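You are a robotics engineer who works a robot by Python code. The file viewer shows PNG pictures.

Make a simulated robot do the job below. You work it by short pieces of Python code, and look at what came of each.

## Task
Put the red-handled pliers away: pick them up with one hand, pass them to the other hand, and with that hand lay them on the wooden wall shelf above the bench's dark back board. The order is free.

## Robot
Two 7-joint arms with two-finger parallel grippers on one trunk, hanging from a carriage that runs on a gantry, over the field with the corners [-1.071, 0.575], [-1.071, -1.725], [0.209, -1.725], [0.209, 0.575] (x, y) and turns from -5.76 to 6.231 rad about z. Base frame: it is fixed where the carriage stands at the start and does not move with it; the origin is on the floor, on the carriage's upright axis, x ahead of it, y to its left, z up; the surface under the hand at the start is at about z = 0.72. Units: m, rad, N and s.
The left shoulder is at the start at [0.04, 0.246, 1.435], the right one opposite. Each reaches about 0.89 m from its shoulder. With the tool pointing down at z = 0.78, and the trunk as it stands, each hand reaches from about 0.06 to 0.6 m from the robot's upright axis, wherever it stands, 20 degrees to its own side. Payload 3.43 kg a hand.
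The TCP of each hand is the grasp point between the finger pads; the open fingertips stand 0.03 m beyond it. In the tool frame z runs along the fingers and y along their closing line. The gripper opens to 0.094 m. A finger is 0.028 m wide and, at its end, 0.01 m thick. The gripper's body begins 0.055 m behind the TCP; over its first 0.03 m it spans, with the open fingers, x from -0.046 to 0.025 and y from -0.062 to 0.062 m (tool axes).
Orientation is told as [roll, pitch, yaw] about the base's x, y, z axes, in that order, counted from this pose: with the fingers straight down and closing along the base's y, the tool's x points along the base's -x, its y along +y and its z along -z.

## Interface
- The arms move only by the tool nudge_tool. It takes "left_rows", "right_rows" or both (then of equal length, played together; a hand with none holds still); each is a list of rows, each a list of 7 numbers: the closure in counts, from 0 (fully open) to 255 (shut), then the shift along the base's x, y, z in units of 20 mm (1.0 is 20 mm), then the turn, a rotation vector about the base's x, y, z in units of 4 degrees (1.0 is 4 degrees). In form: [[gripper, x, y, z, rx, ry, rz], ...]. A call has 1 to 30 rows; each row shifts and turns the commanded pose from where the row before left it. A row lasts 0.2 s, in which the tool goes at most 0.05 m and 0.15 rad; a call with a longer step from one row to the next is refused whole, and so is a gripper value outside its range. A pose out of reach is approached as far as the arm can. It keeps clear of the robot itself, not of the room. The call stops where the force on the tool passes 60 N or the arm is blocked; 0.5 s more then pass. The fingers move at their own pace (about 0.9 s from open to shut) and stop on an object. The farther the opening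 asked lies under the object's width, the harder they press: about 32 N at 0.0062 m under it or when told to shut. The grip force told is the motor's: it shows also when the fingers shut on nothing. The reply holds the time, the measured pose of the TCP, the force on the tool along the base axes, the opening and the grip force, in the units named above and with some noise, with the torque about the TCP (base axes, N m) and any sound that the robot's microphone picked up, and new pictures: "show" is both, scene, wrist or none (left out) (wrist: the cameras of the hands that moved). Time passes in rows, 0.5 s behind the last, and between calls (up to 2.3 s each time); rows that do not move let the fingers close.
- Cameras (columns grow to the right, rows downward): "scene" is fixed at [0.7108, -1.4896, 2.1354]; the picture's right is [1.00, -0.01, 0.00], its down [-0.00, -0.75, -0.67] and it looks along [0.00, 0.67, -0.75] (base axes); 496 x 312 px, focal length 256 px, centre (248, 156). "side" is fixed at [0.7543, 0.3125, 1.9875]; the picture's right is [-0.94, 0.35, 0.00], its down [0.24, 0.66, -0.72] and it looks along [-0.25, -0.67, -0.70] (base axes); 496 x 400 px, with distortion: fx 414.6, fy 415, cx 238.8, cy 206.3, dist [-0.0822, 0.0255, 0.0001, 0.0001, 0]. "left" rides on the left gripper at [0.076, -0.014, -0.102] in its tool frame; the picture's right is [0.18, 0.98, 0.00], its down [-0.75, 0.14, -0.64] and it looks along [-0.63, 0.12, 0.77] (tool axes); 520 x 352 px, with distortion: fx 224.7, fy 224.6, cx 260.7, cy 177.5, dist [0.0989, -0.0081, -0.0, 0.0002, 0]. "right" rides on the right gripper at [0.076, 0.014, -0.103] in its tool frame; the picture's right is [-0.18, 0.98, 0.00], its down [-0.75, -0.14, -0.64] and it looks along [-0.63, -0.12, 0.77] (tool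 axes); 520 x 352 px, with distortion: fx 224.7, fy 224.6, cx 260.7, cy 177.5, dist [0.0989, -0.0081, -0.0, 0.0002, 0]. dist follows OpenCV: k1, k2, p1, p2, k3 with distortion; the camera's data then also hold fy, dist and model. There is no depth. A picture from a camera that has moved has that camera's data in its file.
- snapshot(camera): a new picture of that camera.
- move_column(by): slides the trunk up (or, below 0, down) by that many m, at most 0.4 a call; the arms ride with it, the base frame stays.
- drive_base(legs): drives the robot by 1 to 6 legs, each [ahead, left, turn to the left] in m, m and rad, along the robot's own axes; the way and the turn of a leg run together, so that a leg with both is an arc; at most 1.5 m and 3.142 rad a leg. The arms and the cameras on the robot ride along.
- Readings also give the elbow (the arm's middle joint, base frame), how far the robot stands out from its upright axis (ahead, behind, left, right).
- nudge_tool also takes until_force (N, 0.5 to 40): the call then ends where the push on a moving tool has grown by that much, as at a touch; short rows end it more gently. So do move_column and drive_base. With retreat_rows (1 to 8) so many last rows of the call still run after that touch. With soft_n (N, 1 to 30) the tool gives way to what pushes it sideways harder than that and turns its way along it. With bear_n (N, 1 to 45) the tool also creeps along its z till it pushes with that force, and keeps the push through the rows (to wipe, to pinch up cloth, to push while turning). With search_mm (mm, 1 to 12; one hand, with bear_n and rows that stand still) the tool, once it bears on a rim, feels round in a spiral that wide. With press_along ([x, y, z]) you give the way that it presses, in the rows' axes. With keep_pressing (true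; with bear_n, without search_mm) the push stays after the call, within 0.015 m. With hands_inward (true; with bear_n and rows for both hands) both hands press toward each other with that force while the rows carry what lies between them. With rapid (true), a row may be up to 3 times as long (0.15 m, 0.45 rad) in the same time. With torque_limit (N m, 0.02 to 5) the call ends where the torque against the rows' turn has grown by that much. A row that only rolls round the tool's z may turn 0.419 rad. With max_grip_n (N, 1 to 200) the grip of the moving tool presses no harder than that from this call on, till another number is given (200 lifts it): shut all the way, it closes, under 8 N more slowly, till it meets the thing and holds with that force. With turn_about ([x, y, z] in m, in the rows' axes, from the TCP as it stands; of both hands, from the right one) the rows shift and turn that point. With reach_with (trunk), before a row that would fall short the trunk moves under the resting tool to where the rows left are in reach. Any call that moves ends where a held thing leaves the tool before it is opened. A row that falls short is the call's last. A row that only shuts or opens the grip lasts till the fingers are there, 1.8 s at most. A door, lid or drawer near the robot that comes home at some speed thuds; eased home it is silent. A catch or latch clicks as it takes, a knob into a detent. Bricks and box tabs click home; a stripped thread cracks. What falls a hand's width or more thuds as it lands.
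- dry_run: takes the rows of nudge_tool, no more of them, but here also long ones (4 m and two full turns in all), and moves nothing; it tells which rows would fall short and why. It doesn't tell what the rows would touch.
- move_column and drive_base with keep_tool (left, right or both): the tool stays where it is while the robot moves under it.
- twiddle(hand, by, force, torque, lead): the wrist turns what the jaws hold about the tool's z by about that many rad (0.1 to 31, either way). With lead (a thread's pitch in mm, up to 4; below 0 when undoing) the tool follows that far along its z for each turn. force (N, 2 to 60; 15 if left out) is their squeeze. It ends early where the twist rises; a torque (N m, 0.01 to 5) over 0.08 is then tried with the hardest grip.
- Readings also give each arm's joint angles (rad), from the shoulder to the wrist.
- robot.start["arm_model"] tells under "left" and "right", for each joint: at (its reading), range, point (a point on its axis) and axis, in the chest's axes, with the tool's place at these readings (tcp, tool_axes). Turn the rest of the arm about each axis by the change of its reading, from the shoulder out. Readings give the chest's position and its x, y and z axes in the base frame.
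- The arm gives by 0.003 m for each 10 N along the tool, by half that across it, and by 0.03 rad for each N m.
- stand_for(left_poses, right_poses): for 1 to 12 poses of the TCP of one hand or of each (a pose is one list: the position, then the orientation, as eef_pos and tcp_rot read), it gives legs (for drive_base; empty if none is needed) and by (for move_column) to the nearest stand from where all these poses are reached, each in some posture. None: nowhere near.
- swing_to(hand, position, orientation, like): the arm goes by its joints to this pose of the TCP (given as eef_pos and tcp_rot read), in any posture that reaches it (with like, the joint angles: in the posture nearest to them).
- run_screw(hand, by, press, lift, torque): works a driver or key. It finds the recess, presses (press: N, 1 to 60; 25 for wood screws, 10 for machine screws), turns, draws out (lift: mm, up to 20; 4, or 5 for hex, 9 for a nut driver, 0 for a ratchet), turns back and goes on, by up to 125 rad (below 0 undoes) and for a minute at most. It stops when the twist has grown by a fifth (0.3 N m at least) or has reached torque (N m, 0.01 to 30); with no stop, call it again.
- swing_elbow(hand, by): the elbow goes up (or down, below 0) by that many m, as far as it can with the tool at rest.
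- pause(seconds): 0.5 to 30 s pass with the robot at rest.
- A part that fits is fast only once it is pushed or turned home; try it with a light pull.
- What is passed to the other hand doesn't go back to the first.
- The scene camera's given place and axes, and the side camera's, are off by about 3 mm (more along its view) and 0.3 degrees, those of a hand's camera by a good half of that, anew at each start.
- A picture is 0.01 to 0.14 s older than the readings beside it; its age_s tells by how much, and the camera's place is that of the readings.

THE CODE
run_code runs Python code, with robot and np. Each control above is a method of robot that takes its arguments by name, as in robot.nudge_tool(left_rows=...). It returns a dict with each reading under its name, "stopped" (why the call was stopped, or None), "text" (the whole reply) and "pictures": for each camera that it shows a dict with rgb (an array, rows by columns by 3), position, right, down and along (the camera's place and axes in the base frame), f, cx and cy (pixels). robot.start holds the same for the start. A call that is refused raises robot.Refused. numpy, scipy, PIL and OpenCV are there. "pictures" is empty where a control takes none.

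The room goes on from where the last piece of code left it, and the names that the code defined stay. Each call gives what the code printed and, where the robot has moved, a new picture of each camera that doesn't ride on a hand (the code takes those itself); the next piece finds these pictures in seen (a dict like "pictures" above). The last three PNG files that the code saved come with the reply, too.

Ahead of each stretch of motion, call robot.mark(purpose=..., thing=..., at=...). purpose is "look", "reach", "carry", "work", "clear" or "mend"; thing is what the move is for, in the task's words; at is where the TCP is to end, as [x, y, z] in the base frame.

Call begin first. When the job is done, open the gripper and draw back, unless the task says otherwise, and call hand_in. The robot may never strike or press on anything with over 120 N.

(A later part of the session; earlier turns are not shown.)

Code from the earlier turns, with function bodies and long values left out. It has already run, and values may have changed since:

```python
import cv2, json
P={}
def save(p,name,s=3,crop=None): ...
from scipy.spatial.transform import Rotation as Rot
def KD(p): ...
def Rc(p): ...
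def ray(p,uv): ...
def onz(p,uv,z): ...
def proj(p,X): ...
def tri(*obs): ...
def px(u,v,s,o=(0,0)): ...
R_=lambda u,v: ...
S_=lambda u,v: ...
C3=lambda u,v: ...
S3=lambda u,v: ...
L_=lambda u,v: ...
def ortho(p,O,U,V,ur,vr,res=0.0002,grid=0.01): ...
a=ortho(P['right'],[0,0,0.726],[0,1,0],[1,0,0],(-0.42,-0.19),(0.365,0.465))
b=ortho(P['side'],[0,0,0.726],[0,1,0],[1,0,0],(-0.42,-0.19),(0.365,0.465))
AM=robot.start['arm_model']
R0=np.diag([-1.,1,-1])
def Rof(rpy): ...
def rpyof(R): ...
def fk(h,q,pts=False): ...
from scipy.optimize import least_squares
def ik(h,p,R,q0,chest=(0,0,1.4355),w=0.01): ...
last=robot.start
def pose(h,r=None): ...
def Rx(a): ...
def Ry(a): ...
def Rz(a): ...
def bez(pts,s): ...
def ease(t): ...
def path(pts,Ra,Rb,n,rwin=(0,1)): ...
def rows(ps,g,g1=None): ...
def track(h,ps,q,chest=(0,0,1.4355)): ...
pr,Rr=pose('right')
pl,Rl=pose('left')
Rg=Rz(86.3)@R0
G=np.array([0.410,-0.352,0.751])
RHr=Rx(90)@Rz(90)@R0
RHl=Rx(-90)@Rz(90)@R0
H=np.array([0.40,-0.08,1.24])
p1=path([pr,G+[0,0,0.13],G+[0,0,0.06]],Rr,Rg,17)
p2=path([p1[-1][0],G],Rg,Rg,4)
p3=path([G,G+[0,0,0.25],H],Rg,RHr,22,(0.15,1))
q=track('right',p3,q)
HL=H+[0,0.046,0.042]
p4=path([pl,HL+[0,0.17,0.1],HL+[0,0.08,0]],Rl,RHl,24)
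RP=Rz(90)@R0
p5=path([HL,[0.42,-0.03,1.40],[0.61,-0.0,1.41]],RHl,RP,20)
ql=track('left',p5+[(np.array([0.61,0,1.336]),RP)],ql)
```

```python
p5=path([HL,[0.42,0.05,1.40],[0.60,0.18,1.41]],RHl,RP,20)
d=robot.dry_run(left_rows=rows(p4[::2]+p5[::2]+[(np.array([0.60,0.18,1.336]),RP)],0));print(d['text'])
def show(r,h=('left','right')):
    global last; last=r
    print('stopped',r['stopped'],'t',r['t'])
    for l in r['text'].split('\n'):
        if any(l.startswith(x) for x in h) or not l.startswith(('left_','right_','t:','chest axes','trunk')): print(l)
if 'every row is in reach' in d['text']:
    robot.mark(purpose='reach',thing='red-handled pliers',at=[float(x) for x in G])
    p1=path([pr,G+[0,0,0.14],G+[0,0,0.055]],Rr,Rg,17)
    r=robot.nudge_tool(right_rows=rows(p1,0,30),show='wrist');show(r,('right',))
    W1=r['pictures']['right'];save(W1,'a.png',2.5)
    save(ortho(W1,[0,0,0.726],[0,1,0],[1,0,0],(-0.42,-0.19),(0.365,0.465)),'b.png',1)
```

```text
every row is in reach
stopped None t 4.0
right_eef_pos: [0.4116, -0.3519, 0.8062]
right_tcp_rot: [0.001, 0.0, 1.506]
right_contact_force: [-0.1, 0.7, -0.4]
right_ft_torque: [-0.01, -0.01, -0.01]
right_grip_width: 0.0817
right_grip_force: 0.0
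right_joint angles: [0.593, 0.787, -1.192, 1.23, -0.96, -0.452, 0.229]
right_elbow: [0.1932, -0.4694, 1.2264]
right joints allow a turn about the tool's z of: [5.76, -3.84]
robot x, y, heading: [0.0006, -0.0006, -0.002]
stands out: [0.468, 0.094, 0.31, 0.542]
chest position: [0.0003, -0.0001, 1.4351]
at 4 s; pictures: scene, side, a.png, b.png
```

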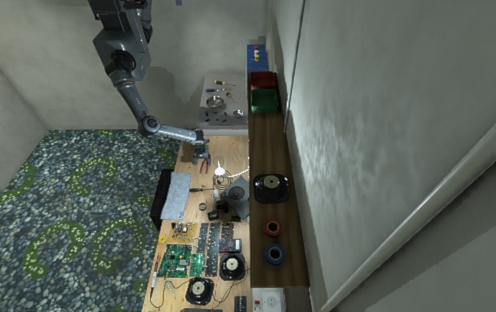

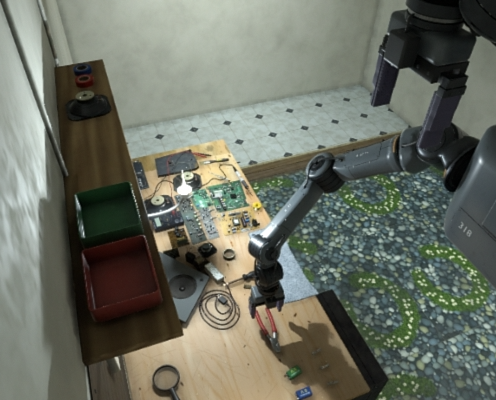

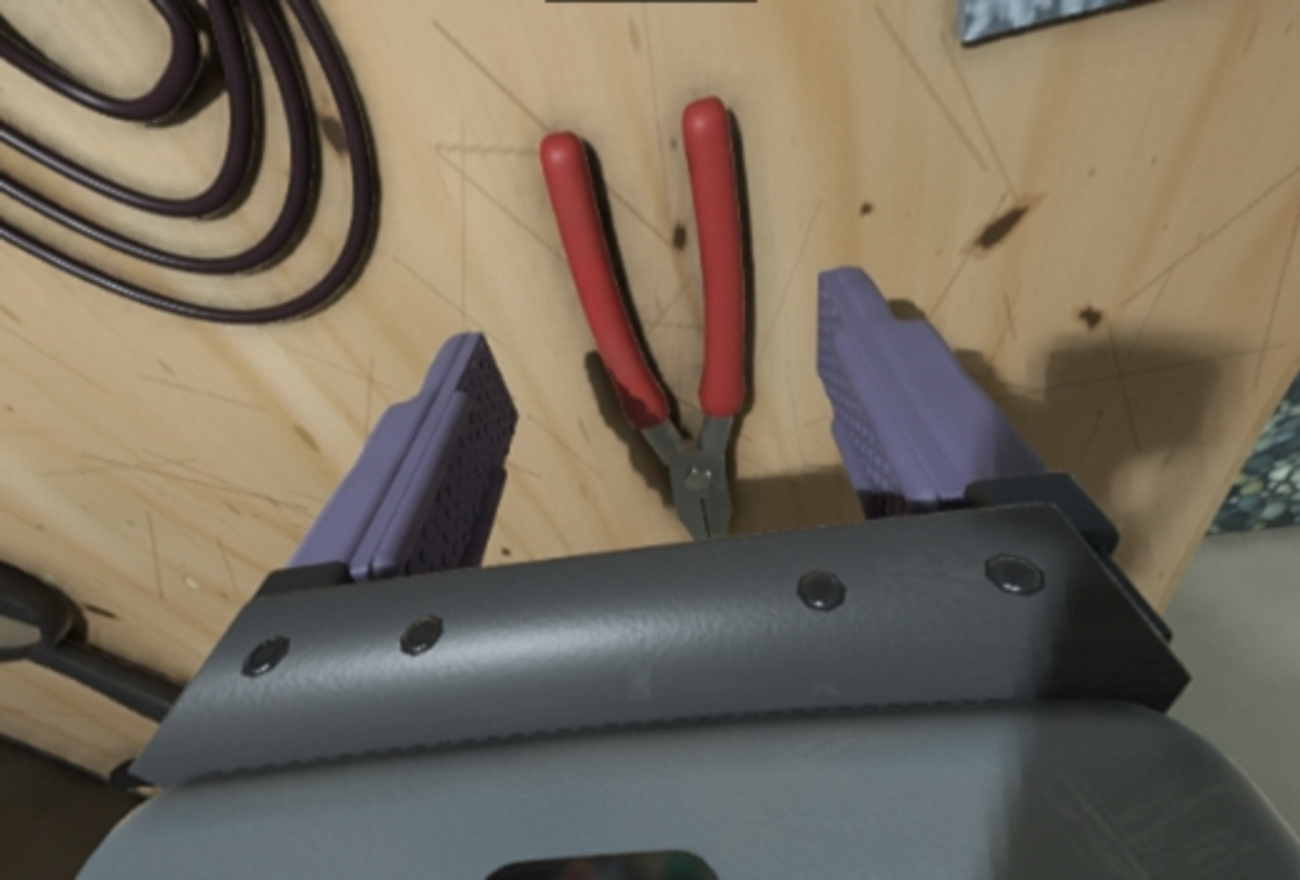

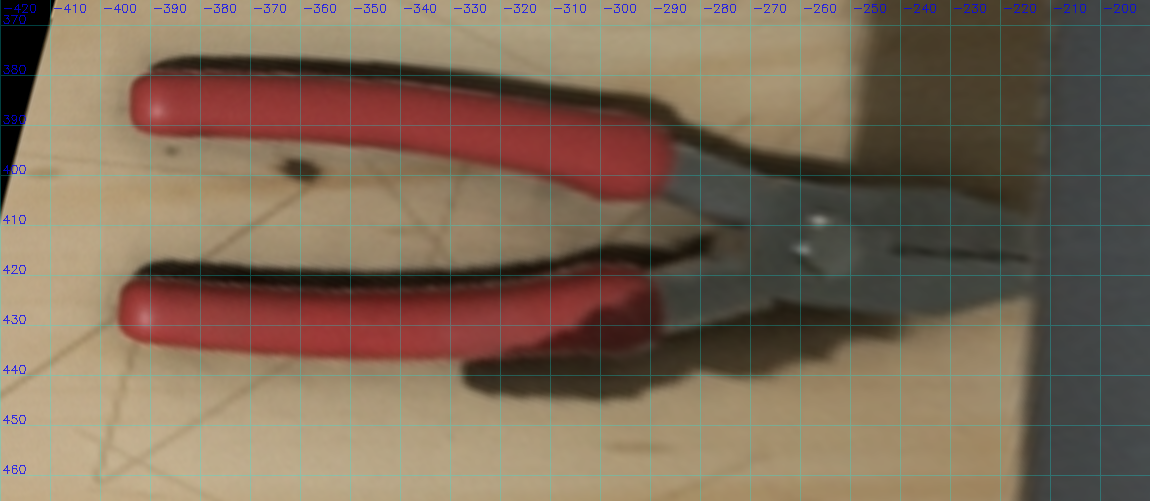

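```python
W_=lambda u,v:(W1,px(u,v,2.5)); R2=lambda u,v:(P['right'],px(u,v,2))
print(tri(W_(679,237),R_(266,296)))
print(tri(W_(437,148),R_(96,616)))
print(tri(W_(866,208),R2(658,23)))
print(tri(W_(190,581),R2(875,155)))
print('handle ends',tri(W_(704,110),R_(112,268)),tri(W_(559,146),R_(114,470)))
print('jaw line start',tri(W_(703,500),R_(836,263)))
# plane sweep
for z in np.arange(0.710,0.730,0.002):
    A=ortho(P['right'],[0,0,z],[0,1,0],[1,0,0],(-0.40,-0.30),(0.44,0.49),res=0.0005,grid=1).mean(2)
    B=ortho(W1,[0,0,z],[0,1,0],[1,0,0],(-0.40,-0.30),(0.44,0.49),res=0.0005,grid=1).mean(2)
    f=lambda A:cv2.GaussianBlur(A,(0,0),1.5)-cv2.GaussianBlur(A,(0,0),6)
    print(round(z,3),np.corrcoef(f(A).ravel(),f(B).ravel())[0,1].round(3))
p,R=pose('right');w=last['right_grip_width']/2
for sy in(-1,1):
    for sx in (1,-1):
        print(sy,sx,(proj(W1,p+R@np.array([sx*0.014,sy*w,0.03]))+.5)*2.5-.5)
```

```text
(array([ 0.3993, -0.3573,  0.7184]), [0.0002, 0.0002])
(array([ 0.4698, -0.3971,  0.7029]), [0.0001, 0.0001])
(array([ 0.3405, -0.3507,  0.7194]), [0.0002, 0.0002])
(array([ 0.3677, -0.3867,  0.937 ]), [0.0525, 0.0525])
handle ends (array([ 0.3852, -0.391 ,  0.7257]), [0.0003, 0.0003]) (array([ 0.428 , -0.3921,  0.7207]), [0.0, 0.0])
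jaw line start (array([ 0.4131, -0.2499,  0.7354]), [0.0001, 0.0001])
0.71 0.071
0.712 0.098
0.714 0.104
0.716 0.103
0.718 0.107
0.72 0.118
0.722 0.14
0.724 0.169
0.726 0.205
0.728 0.232
0.73 0.246
-1 1 [[479.5898 326.0137]]
-1 -1 [[517.1338 412.2615]]
1 1 [[802.7052 269.2452]]
1 -1 [[803.4835 367.9864]]
at 4 s; pictures: none, as the robot has not moved
```

```python
r=robot.nudge_tool(right_rows=[[30,-0.03/11,0,-0.055/11/0.02,0,0,0]]*11,until_force=4,show='wrist');show(r,('right',))
W2=r['pictures']['right'];save(W2,'a.png',2.5)
save(ortho(W2,[0,0,0.726],[0,1,0],[1,0,0],(-0.42,-0.19),(0.345,0.475)),'b.png',1)
save(robot.snapshot(camera='side')['pictures']['side'],'c.png',10,(230,285,305,370))
```

```text
stopped None t 6.8
right_eef_pos: [0.41, -0.3517, 0.7523]
right_tcp_rot: [0.001, -0.002, 1.506]
right_contact_force: [-0.1, 0.2, -0.3]
right_ft_torque: [0.01, 0.02, 0.01]
right_grip_width: 0.0817
right_grip_force: 0.1
right_joint angles: [0.572, 0.67, -1.234, 0.997, -0.834, -0.393, 0.101]
right_elbow: [0.2049, -0.4348, 1.2019]
right joints allow a turn about the tool's z of: [5.76, -3.84]
robot x, y, heading: [0.0006, -0.0006, -0.002]
stands out: [0.466, 0.094, 0.31, 0.508]
chest position: [0.0003, -0.0001, 1.4351]
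at 7 s; pictures: scene, side, a.png, b.png, c.png
```

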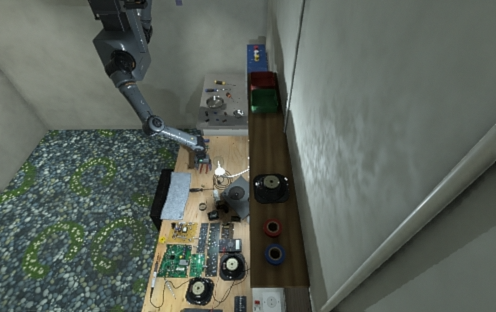

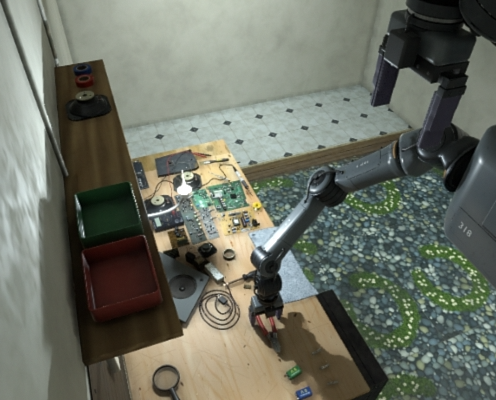

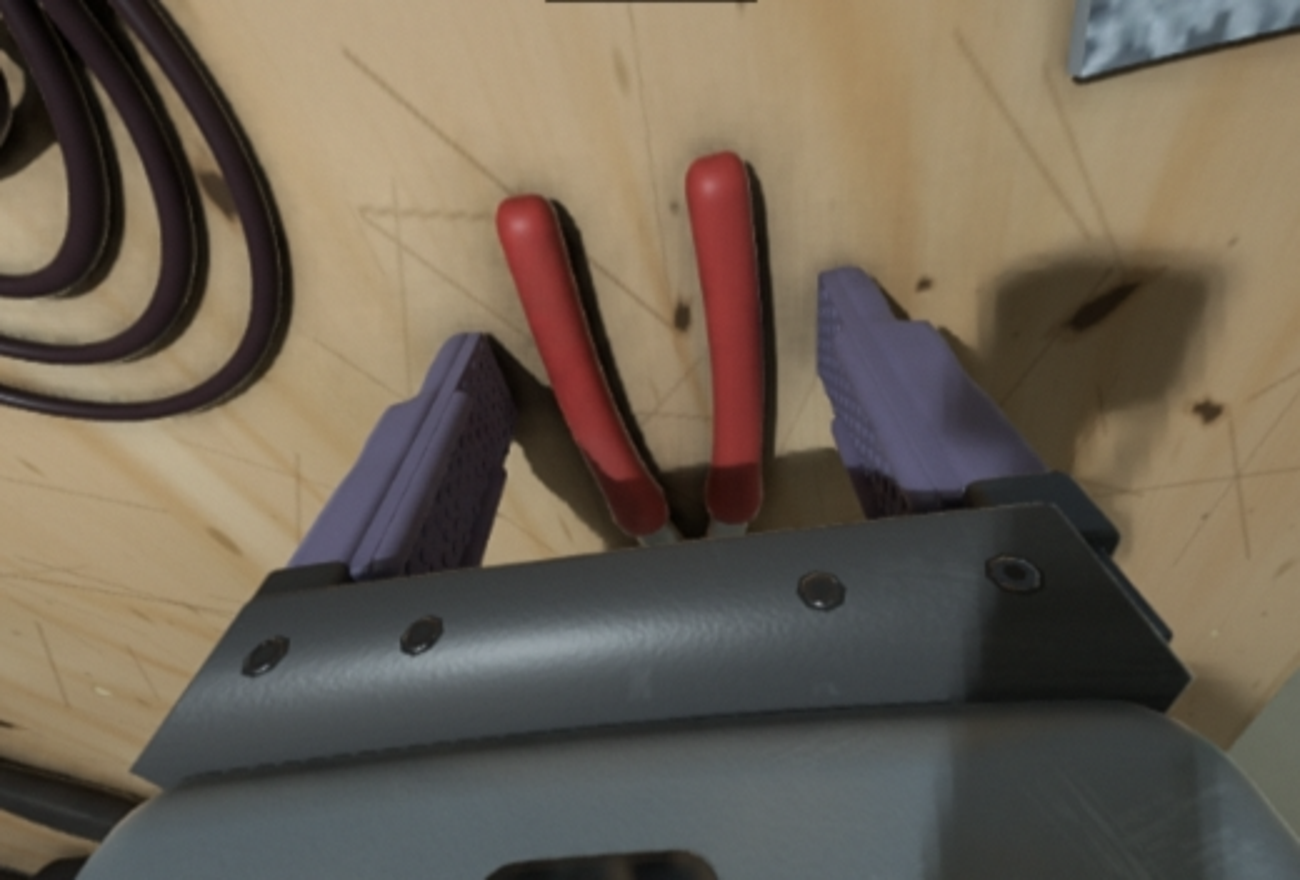

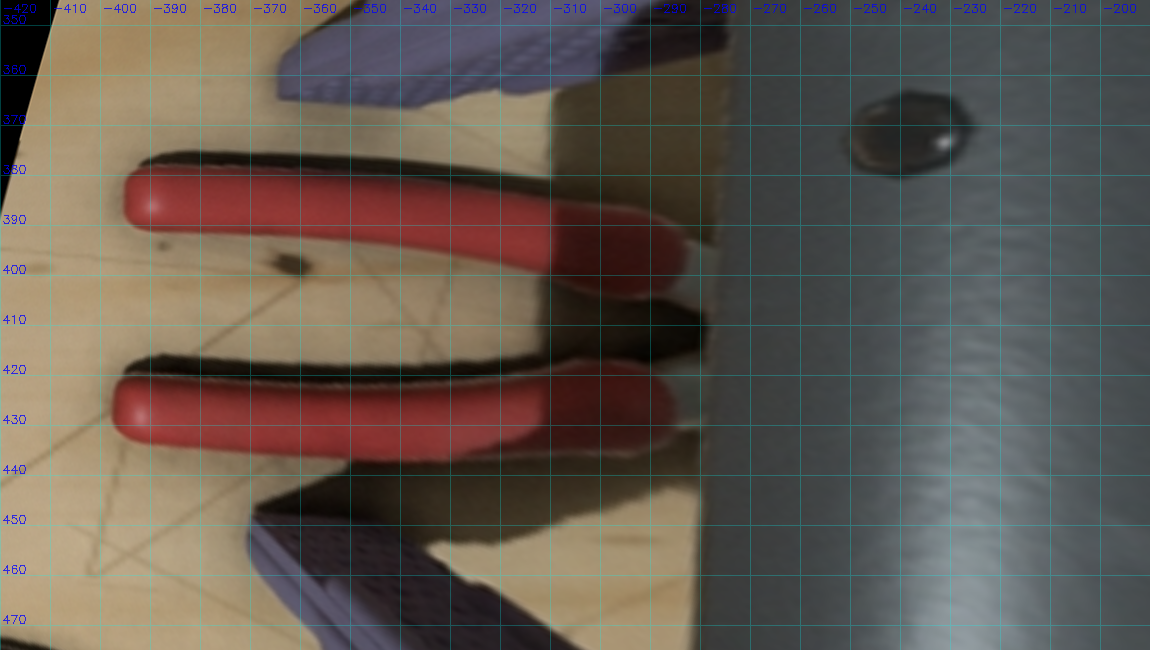

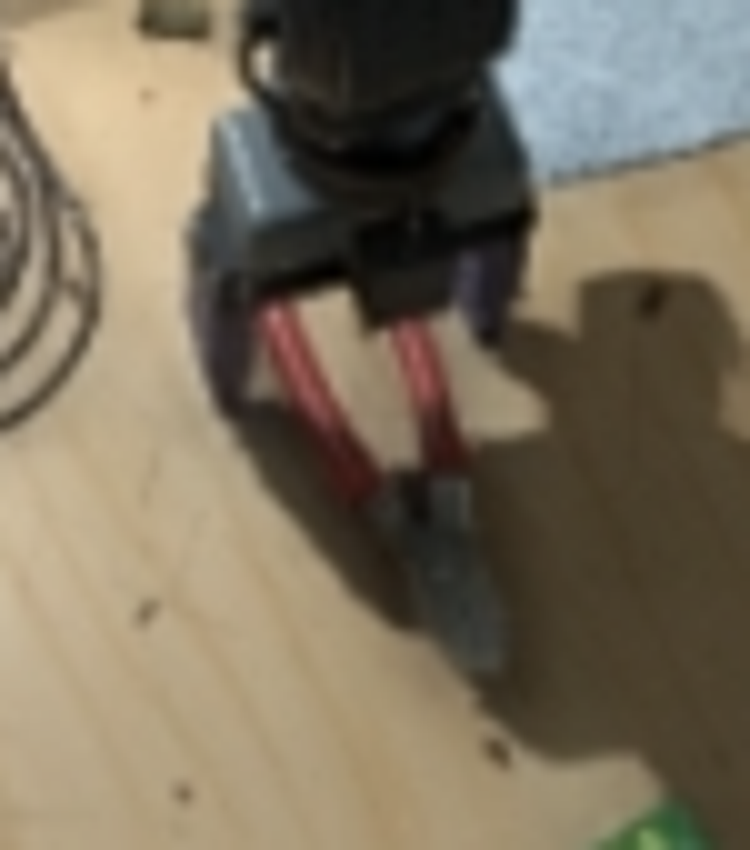

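```python
r=robot.nudge_tool(right_rows=[[70,0.04,0,-0.04,0,0,0],[100,0,0,0,0,0,0],[255,0,0,0,0,0,0],[255,0,0,0,0,0,0]],show='wrist');show(r,('right',))
W3=r['pictures']['right'];save(W3,'a.png',2.5);g_pose=pose('right')
```

```text
stopped None t 8.4
right_eef_pos: [0.4097, -0.3515, 0.7505]
right_tcp_rot: [0.003, -0.002, 1.506]
right_contact_force: [0.6, 1.1, -0.1]
right_mean force: [0.03, 0.2, 0.06]
right_ft_torque: [-0.04, 0.02, -0.02]
right_grip_width: 0.0543
right_grip_force: 31.9
right_joint angles: [0.572, 0.667, -1.234, 0.991, -0.833, -0.389, 0.098]
right_elbow: [0.2055, -0.4333, 1.2025]
right joints allow a turn about the tool's z of: [5.76, -3.84]
robot x, y, heading: [0.0006, -0.0006, -0.002]
stands out: [0.459, 0.094, 0.31, 0.507]
chest position: [0.0003, -0.0001, 1.4351]
at 8 s; pictures: scene, side, a.png
```

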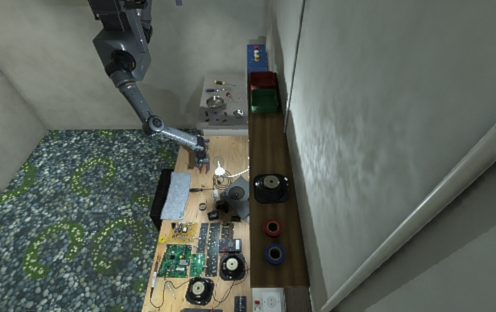

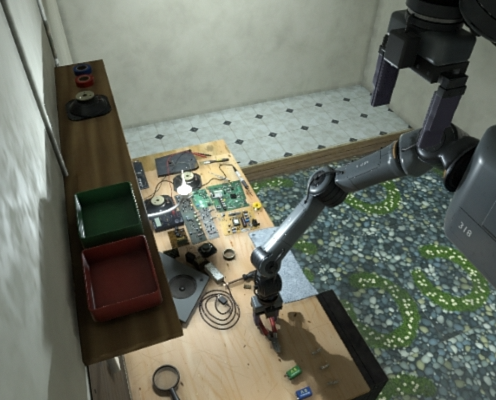

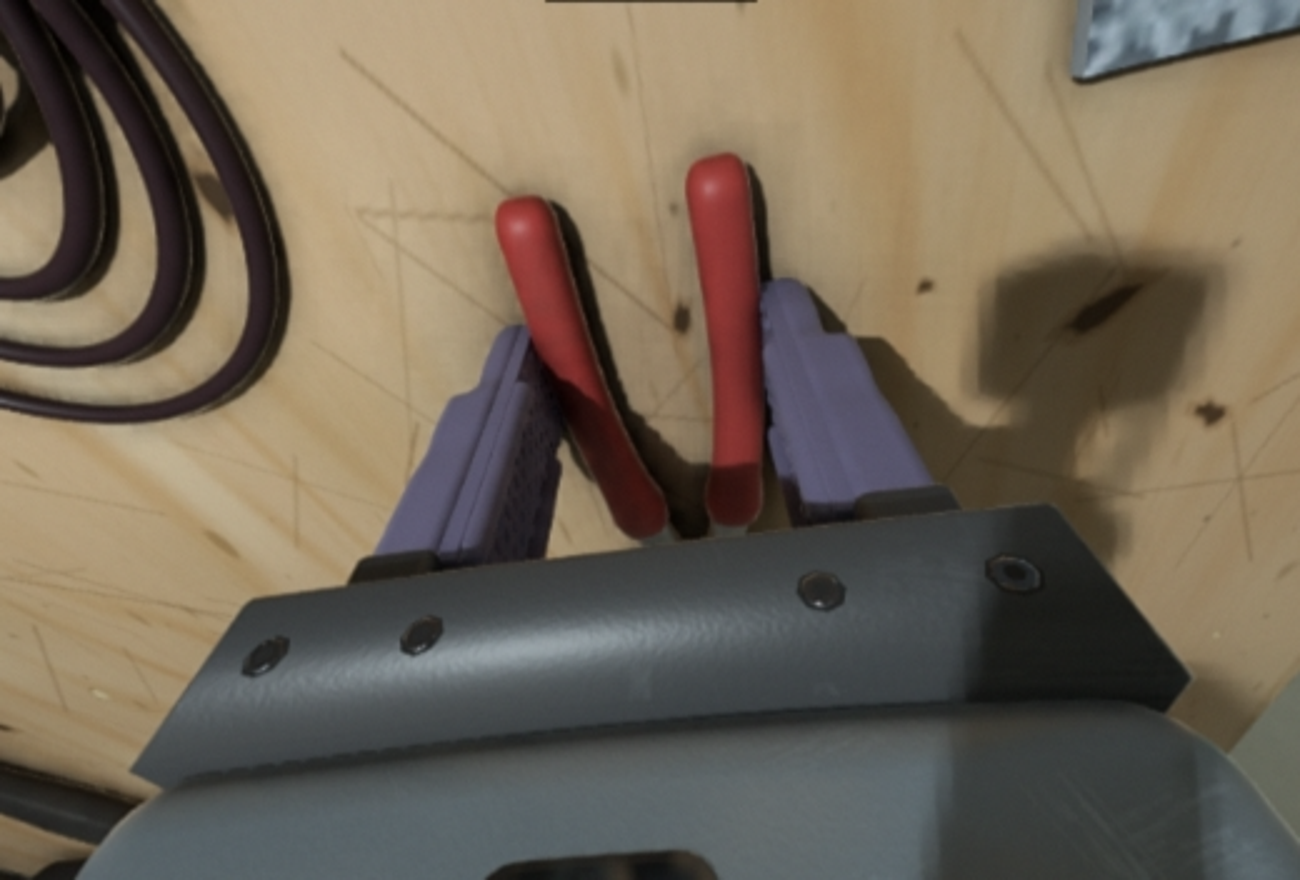

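```python
robot.mark(purpose='carry',thing='red-handled pliers',at=[float(x) for x in H])
p,R=pose('right')
r=robot.nudge_tool(right_rows=rows(path([p,p+[0,0,0.05]],R,R,5),255),show='wrist');show(r,('right',))
W4=r['pictures']['right'];save(W4,'a.png',2.5)
save(robot.snapshot(camera='side')['pictures']['side'],'c.png',10,(230,275,305,360))
```

```text
stopped None t 9.9
right_eef_pos: [0.4107, -0.3514, 0.8005]
right_tcp_rot: [0.003, 0.0, 1.506]
right_contact_force: [-0.1, -0.1, -1.9]
right_ft_torque: [-0.08, -0.04, 0.0]
right_grip_width: 0.0543
right_grip_force: 32.0
right_joint angles: [0.585, 0.775, -1.185, 1.206, -0.949, -0.452, 0.208]
right_elbow: [0.1942, -0.4601, 1.2219]
right joints allow a turn about the tool's z of: [5.76, -3.84]
robot x, y, heading: [0.0006, -0.0006, -0.002]
stands out: [0.461, 0.094, 0.31, 0.539]
chest position: [0.0002, 0.0, 1.4351]
at 10 s; pictures: scene, side, a.png, c.png
```

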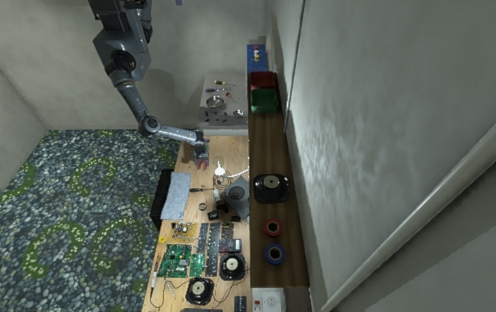

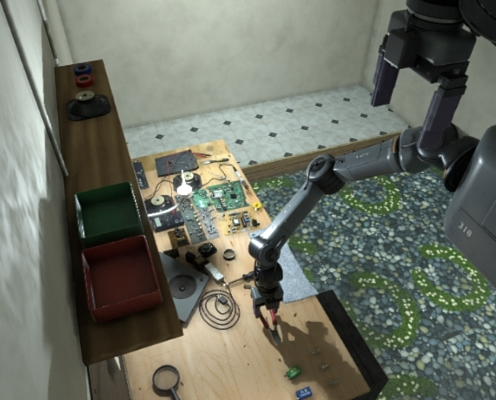

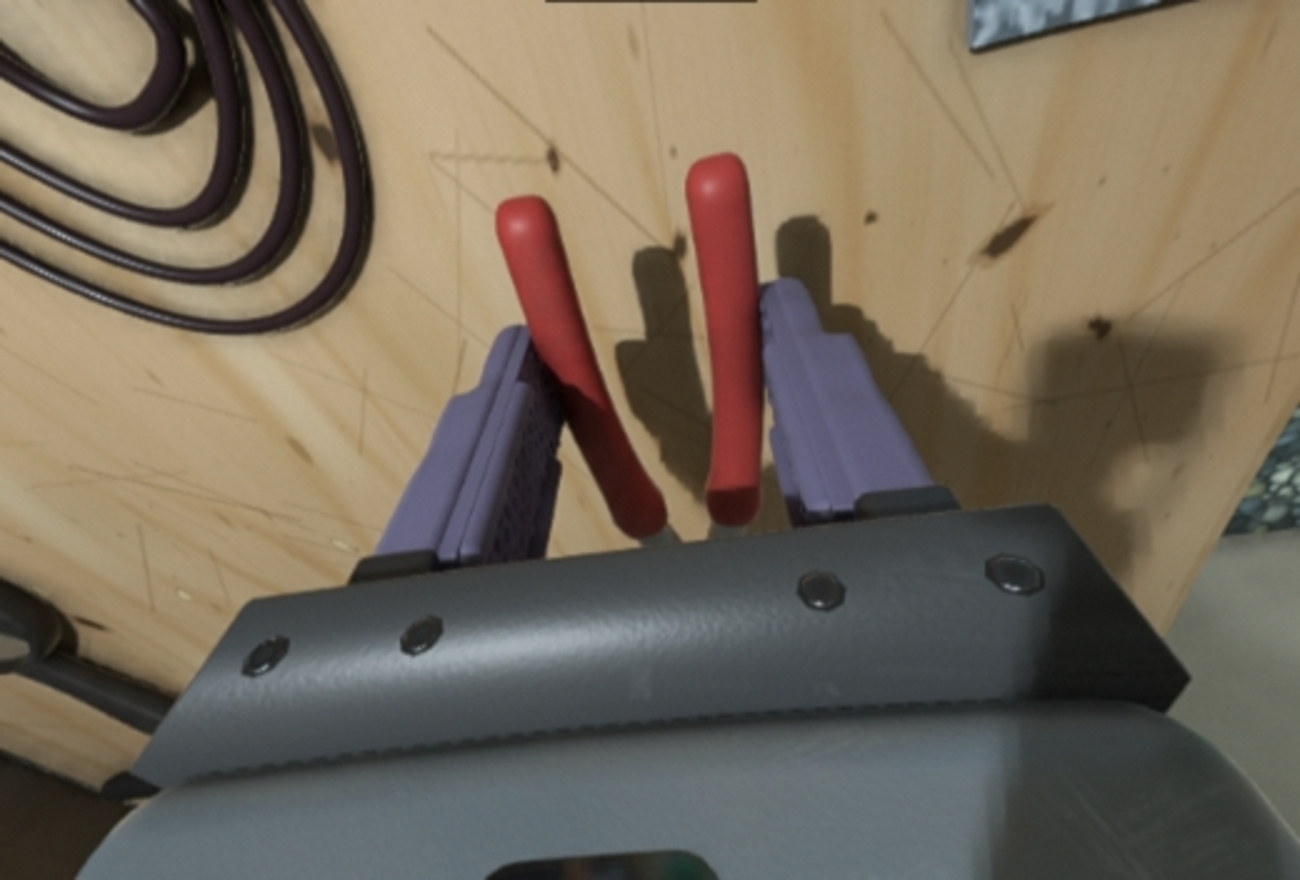

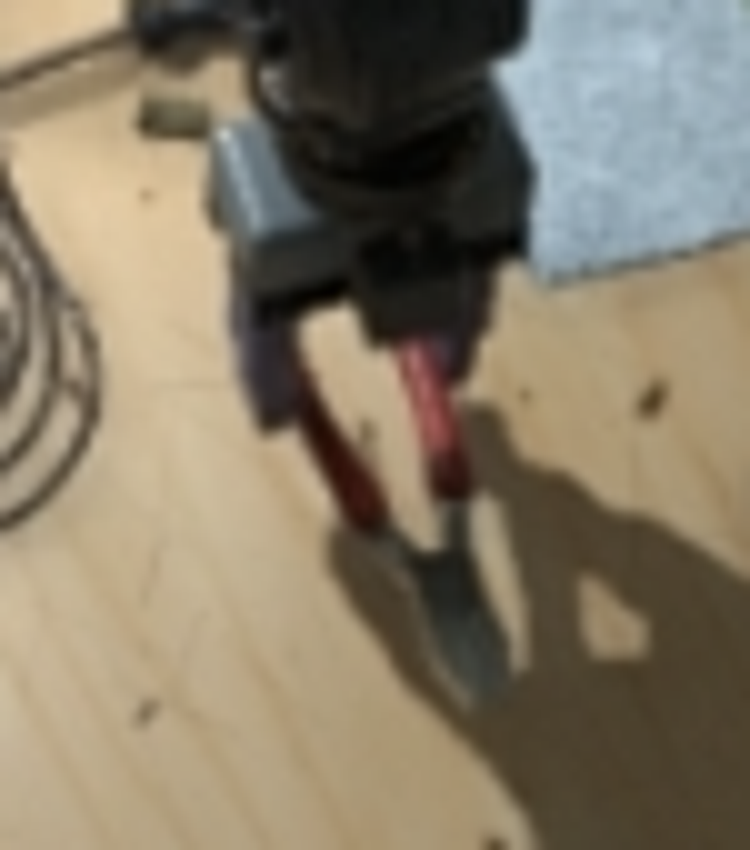

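```python
pr,Rr=pose('right');pl,Rl=pose('left')
n=26
pR=path([pr,pr+[0,0.02,0.25],H],Rr,RHr,n,(0.04,1))
pL=path([pl,HL+[0,0.17,0.12],HL+[0,0.065,0]],Rl,RHl,n)
rr=rows(pR,255);rl=rows(pL,0,40)
print(np.linalg.norm(np.array(rr)[:,4:],axis=1).max()*4,np.linalg.norm(np.array(rl)[:,4:],axis=1).max()*4)
d=robot.dry_run(left_rows=rl,right_rows=rr);print(d['text'])
if 'every row is in reach' in d['text']:
    robot.mark(purpose='carry',thing='red-handled pliers',at=[float(x) for x in H])
    r=robot.nudge_tool(left_rows=rl,right_rows=rr,show='wrist');show(r)
    WL=r['pictures']['left'];WR=r['pictures']['right'];save(WL,'a.png',2.5);save(WR,'b.png',2.5)
```

```text
5.663612237795362 7.236187471831268
every row is in reach
stopped stopped in row 7 (right hand): the held thing left the tool; the commanded pose is now the measured one t 11.9
left_eef_pos: [0.3895, -0.0064, 1.6373]
left_tcp_rot: [-0.148, 0.177, 0.157]
left_contact_force: [0.6, -0.2, 0.4]
left_ft_torque: [0.01, 0.0, -0.03]
left_grip_width: 0.0899
left_grip_force: 0.1
left_joint angles: [2.838, 0.112, -2.409, 1.323, 0.503, 1.679, -1.778]
left_elbow: [0.1659, 0.2632, 1.7515]
right_eef_pos: [0.4096, -0.3423, 0.8672]
right_tcp_rot: [0.006, -0.162, 1.514]
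right_contact_force: [-0.8, 1.0, 0.7]
right_ft_torque: [0.0, -0.02, 0.01]
right_grip_width: 0.0001
right_grip_force: 0.1
right_joint angles: [0.597, 0.927, -1.115, 1.435, -1.045, -0.307, 0.3]
right_elbow: [0.1746, -0.5005, 1.2567]
left joints allow a turn about the tool's z of: [1.222, -3.665]
right joints allow a turn about the tool's z of: [3.142, -3.84]
robot x, y, heading: [0.0006, -0.0006, -0.002]
stands out: [0.474, 0.094, 0.342, 0.577]
chest position: [0.0003, -0.0001, 1.4358]
stopped in row 7 (right hand): the held thing left the tool; the commanded pose is now the measured one
at 12 s; pictures: scene, side, a.png, b.png
```

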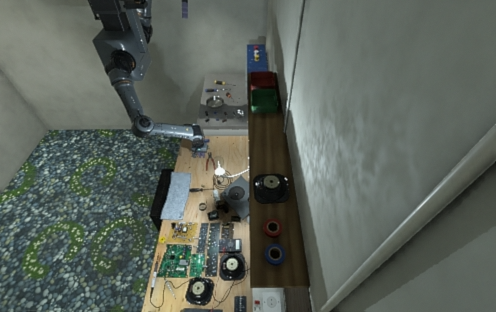

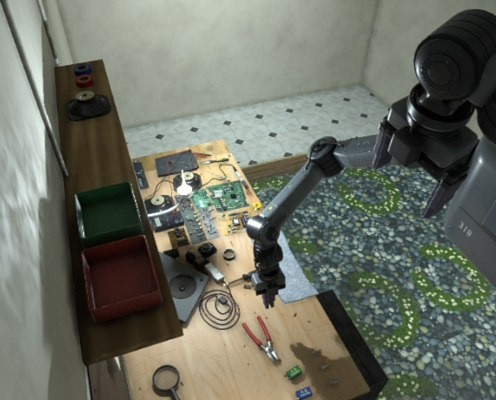

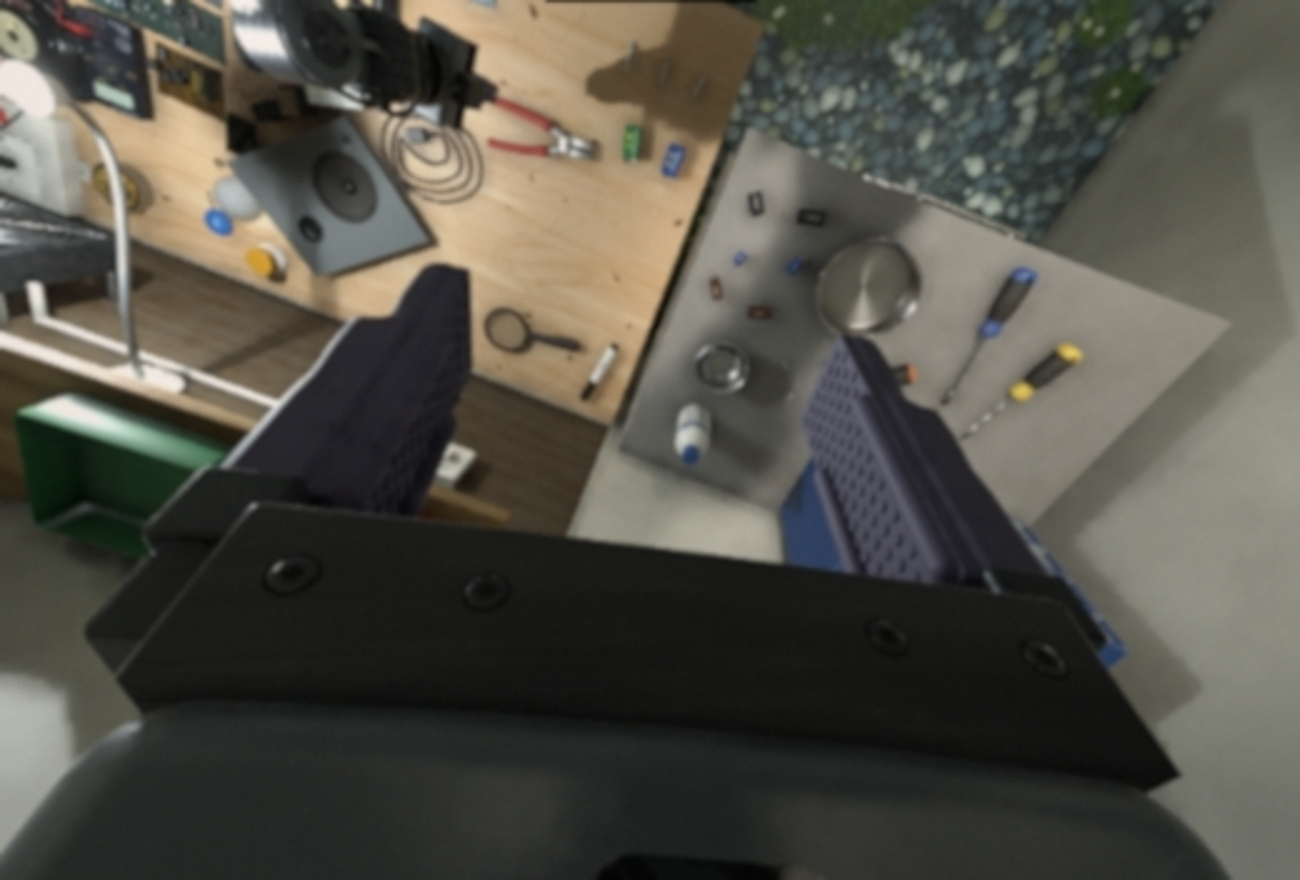

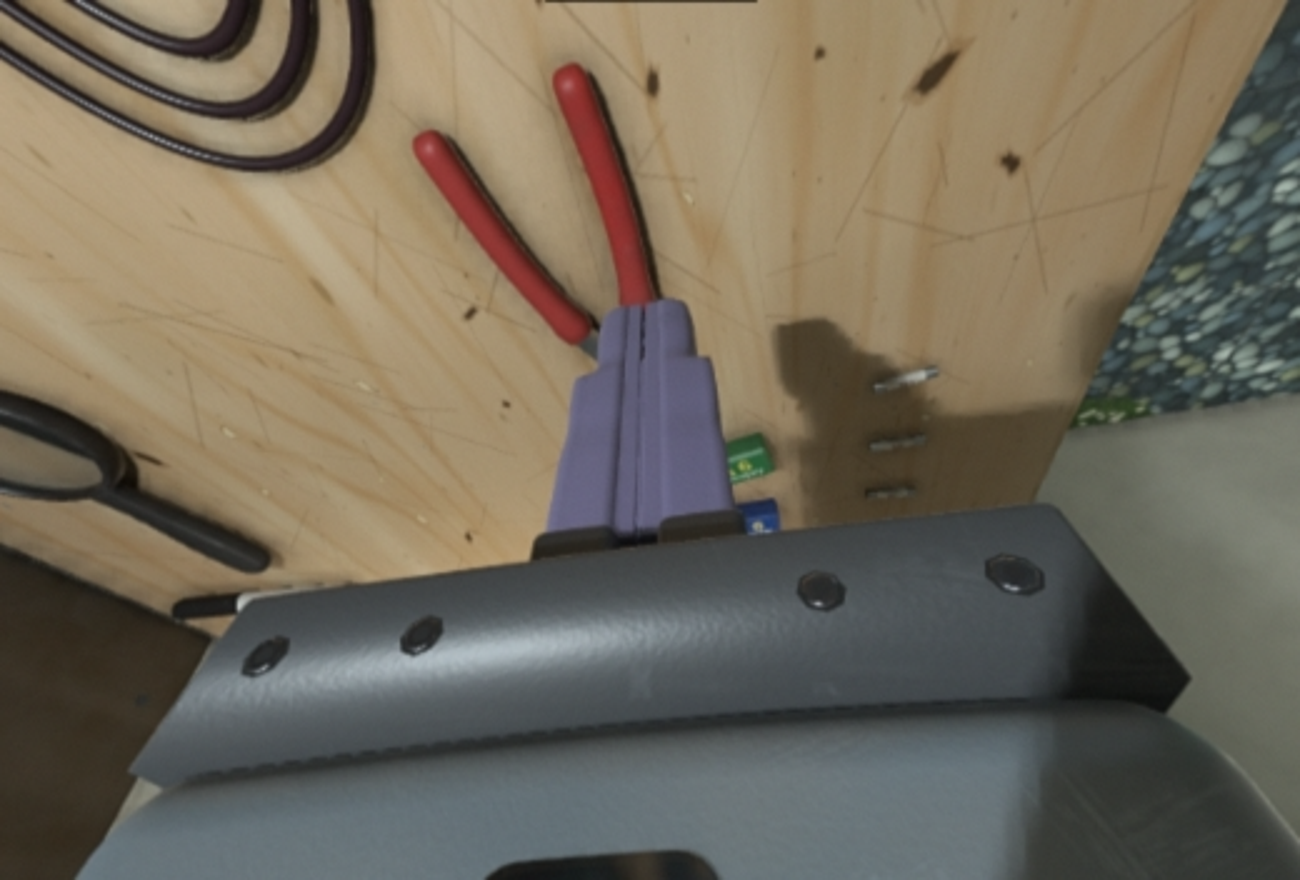

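```python
Q={c:robot.snapshot(camera=c)['pictures'][c] for c in ['scene','side','left','right']}
a=ortho(Q['right'],[0,0,0.727],[0,1,0],[1,0,0],(-0.40,-0.17),(0.37,0.50))
b=ortho(Q['side'],[0,0,0.727],[0,1,0],[1,0,0],(-0.40,-0.17),(0.37,0.50))
c=ortho(Q['left'],[0,0,0.727],[0,1,0],[1,0,0],(-0.40,-0.17),(0.37,0.50))
save(a,'a.png',1);save(np.vstack([b,c]),'b.png',1)
save(np.hstack([P['side']['rgb'][250:400,180:360],Q['side']['rgb'][250:400,180:360]]),'c.png',4)
```

```text
at 12 s; pictures: a.png, b.png, c.png
```

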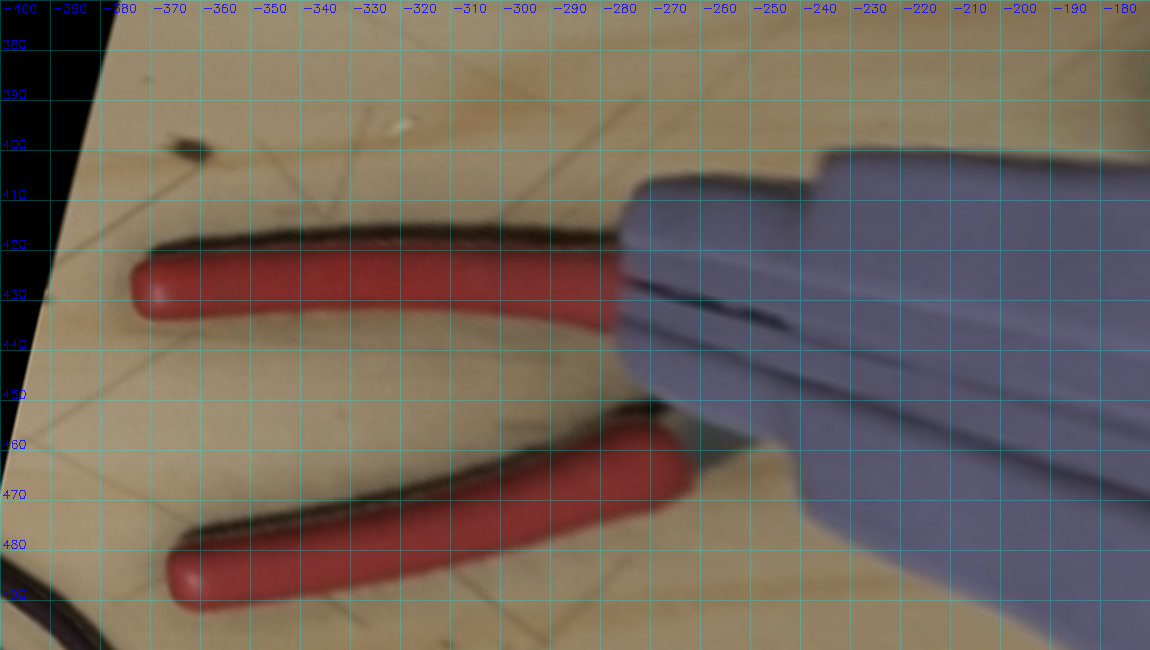

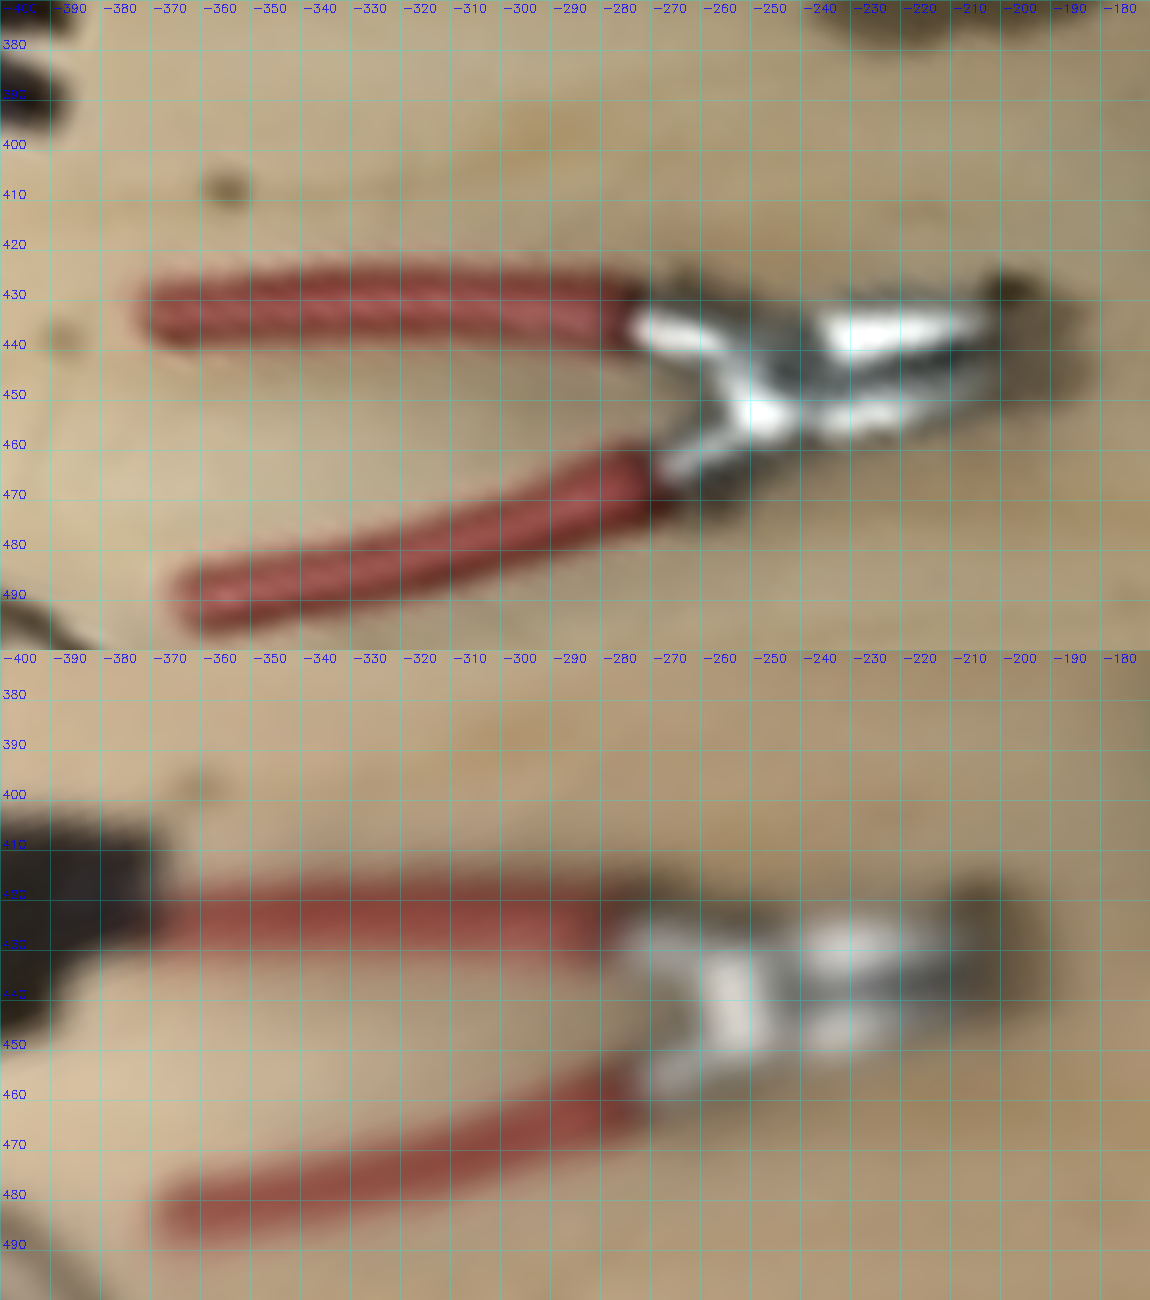

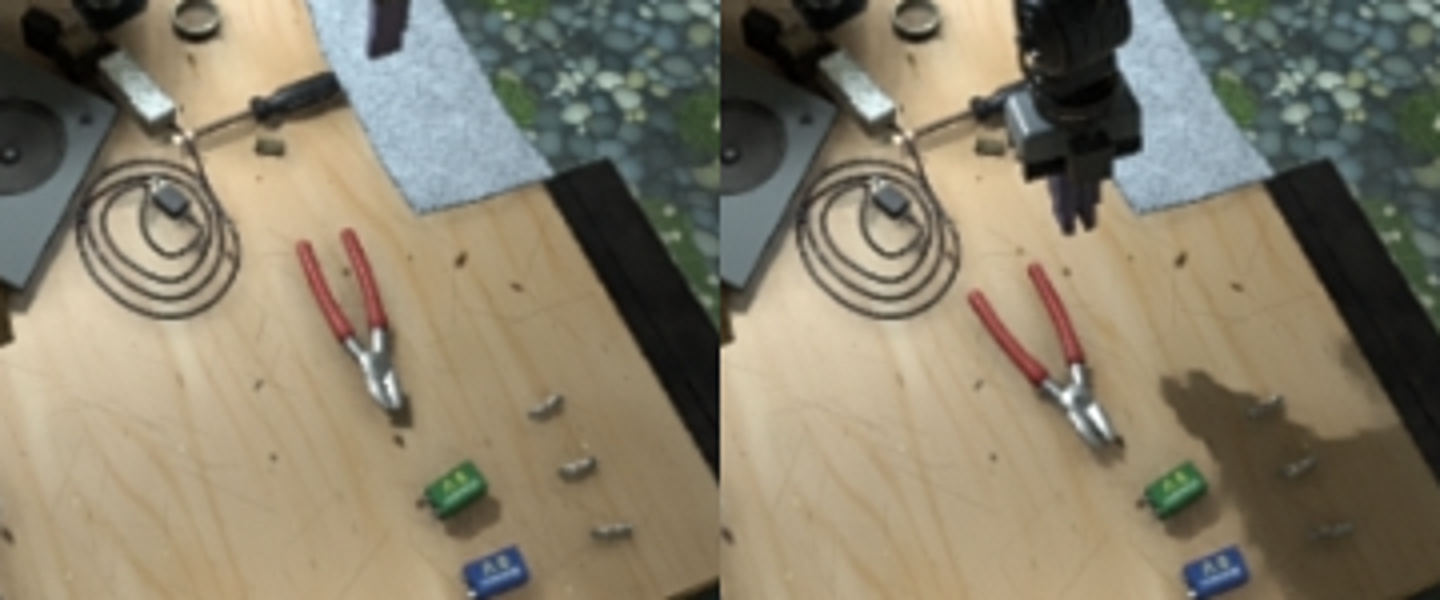

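```python
G=np.array([0.4515,-0.313,0.7505]);Rg=Rz(96.5)@R0
robot.mark(purpose='mend',thing='red-handled pliers',at=[float(x) for x in G])
pr,Rr=pose('right')
r=robot.nudge_tool(right_rows=rows(path([pr,G+[0,0,0.075],G+[0,0,0.03]],Rr,Rg,9),10),show='wrist');show(r,('right',))
W5=r['pictures']['right'];save(W5,'a.png',2.5)
def tool_ortho(p,h,z,r=None,ur=(-0.07,0.13),vr=(-0.06,0.06)):
    t,R=pose(h,r);return ortho(p,t+R[:,2]*z,-R[:,0],-R[:,1],ur,vr)
save(tool_ortho(W5,'right',pose('right')[0][2]-0.7275),'b.png',1)
```

```text
stopped None t 14.0
right_eef_pos: [0.4513, -0.3112, 0.7812]
right_tcp_rot: [-0.002, -0.003, 1.683]
right_contact_force: [-0.5, 0.0, 1.0]
right_ft_torque: [-0.01, 0.02, 0.03]
right_grip_width: 0.091
right_grip_force: 0.0
right_joint angles: [0.686, 0.597, -1.274, 0.976, -0.925, -0.41, 0.016]
right_elbow: [0.2354, -0.4119, 1.2125]
right joints allow a turn about the tool's z of: [5.76, -3.84]
robot x, y, heading: [0.0006, -0.0006, -0.002]
stands out: [0.513, 0.094, 0.342, 0.486]
chest position: [0.0002, -0.0002, 1.4358]
at 14 s; pictures: scene, side, a.png, b.png
```

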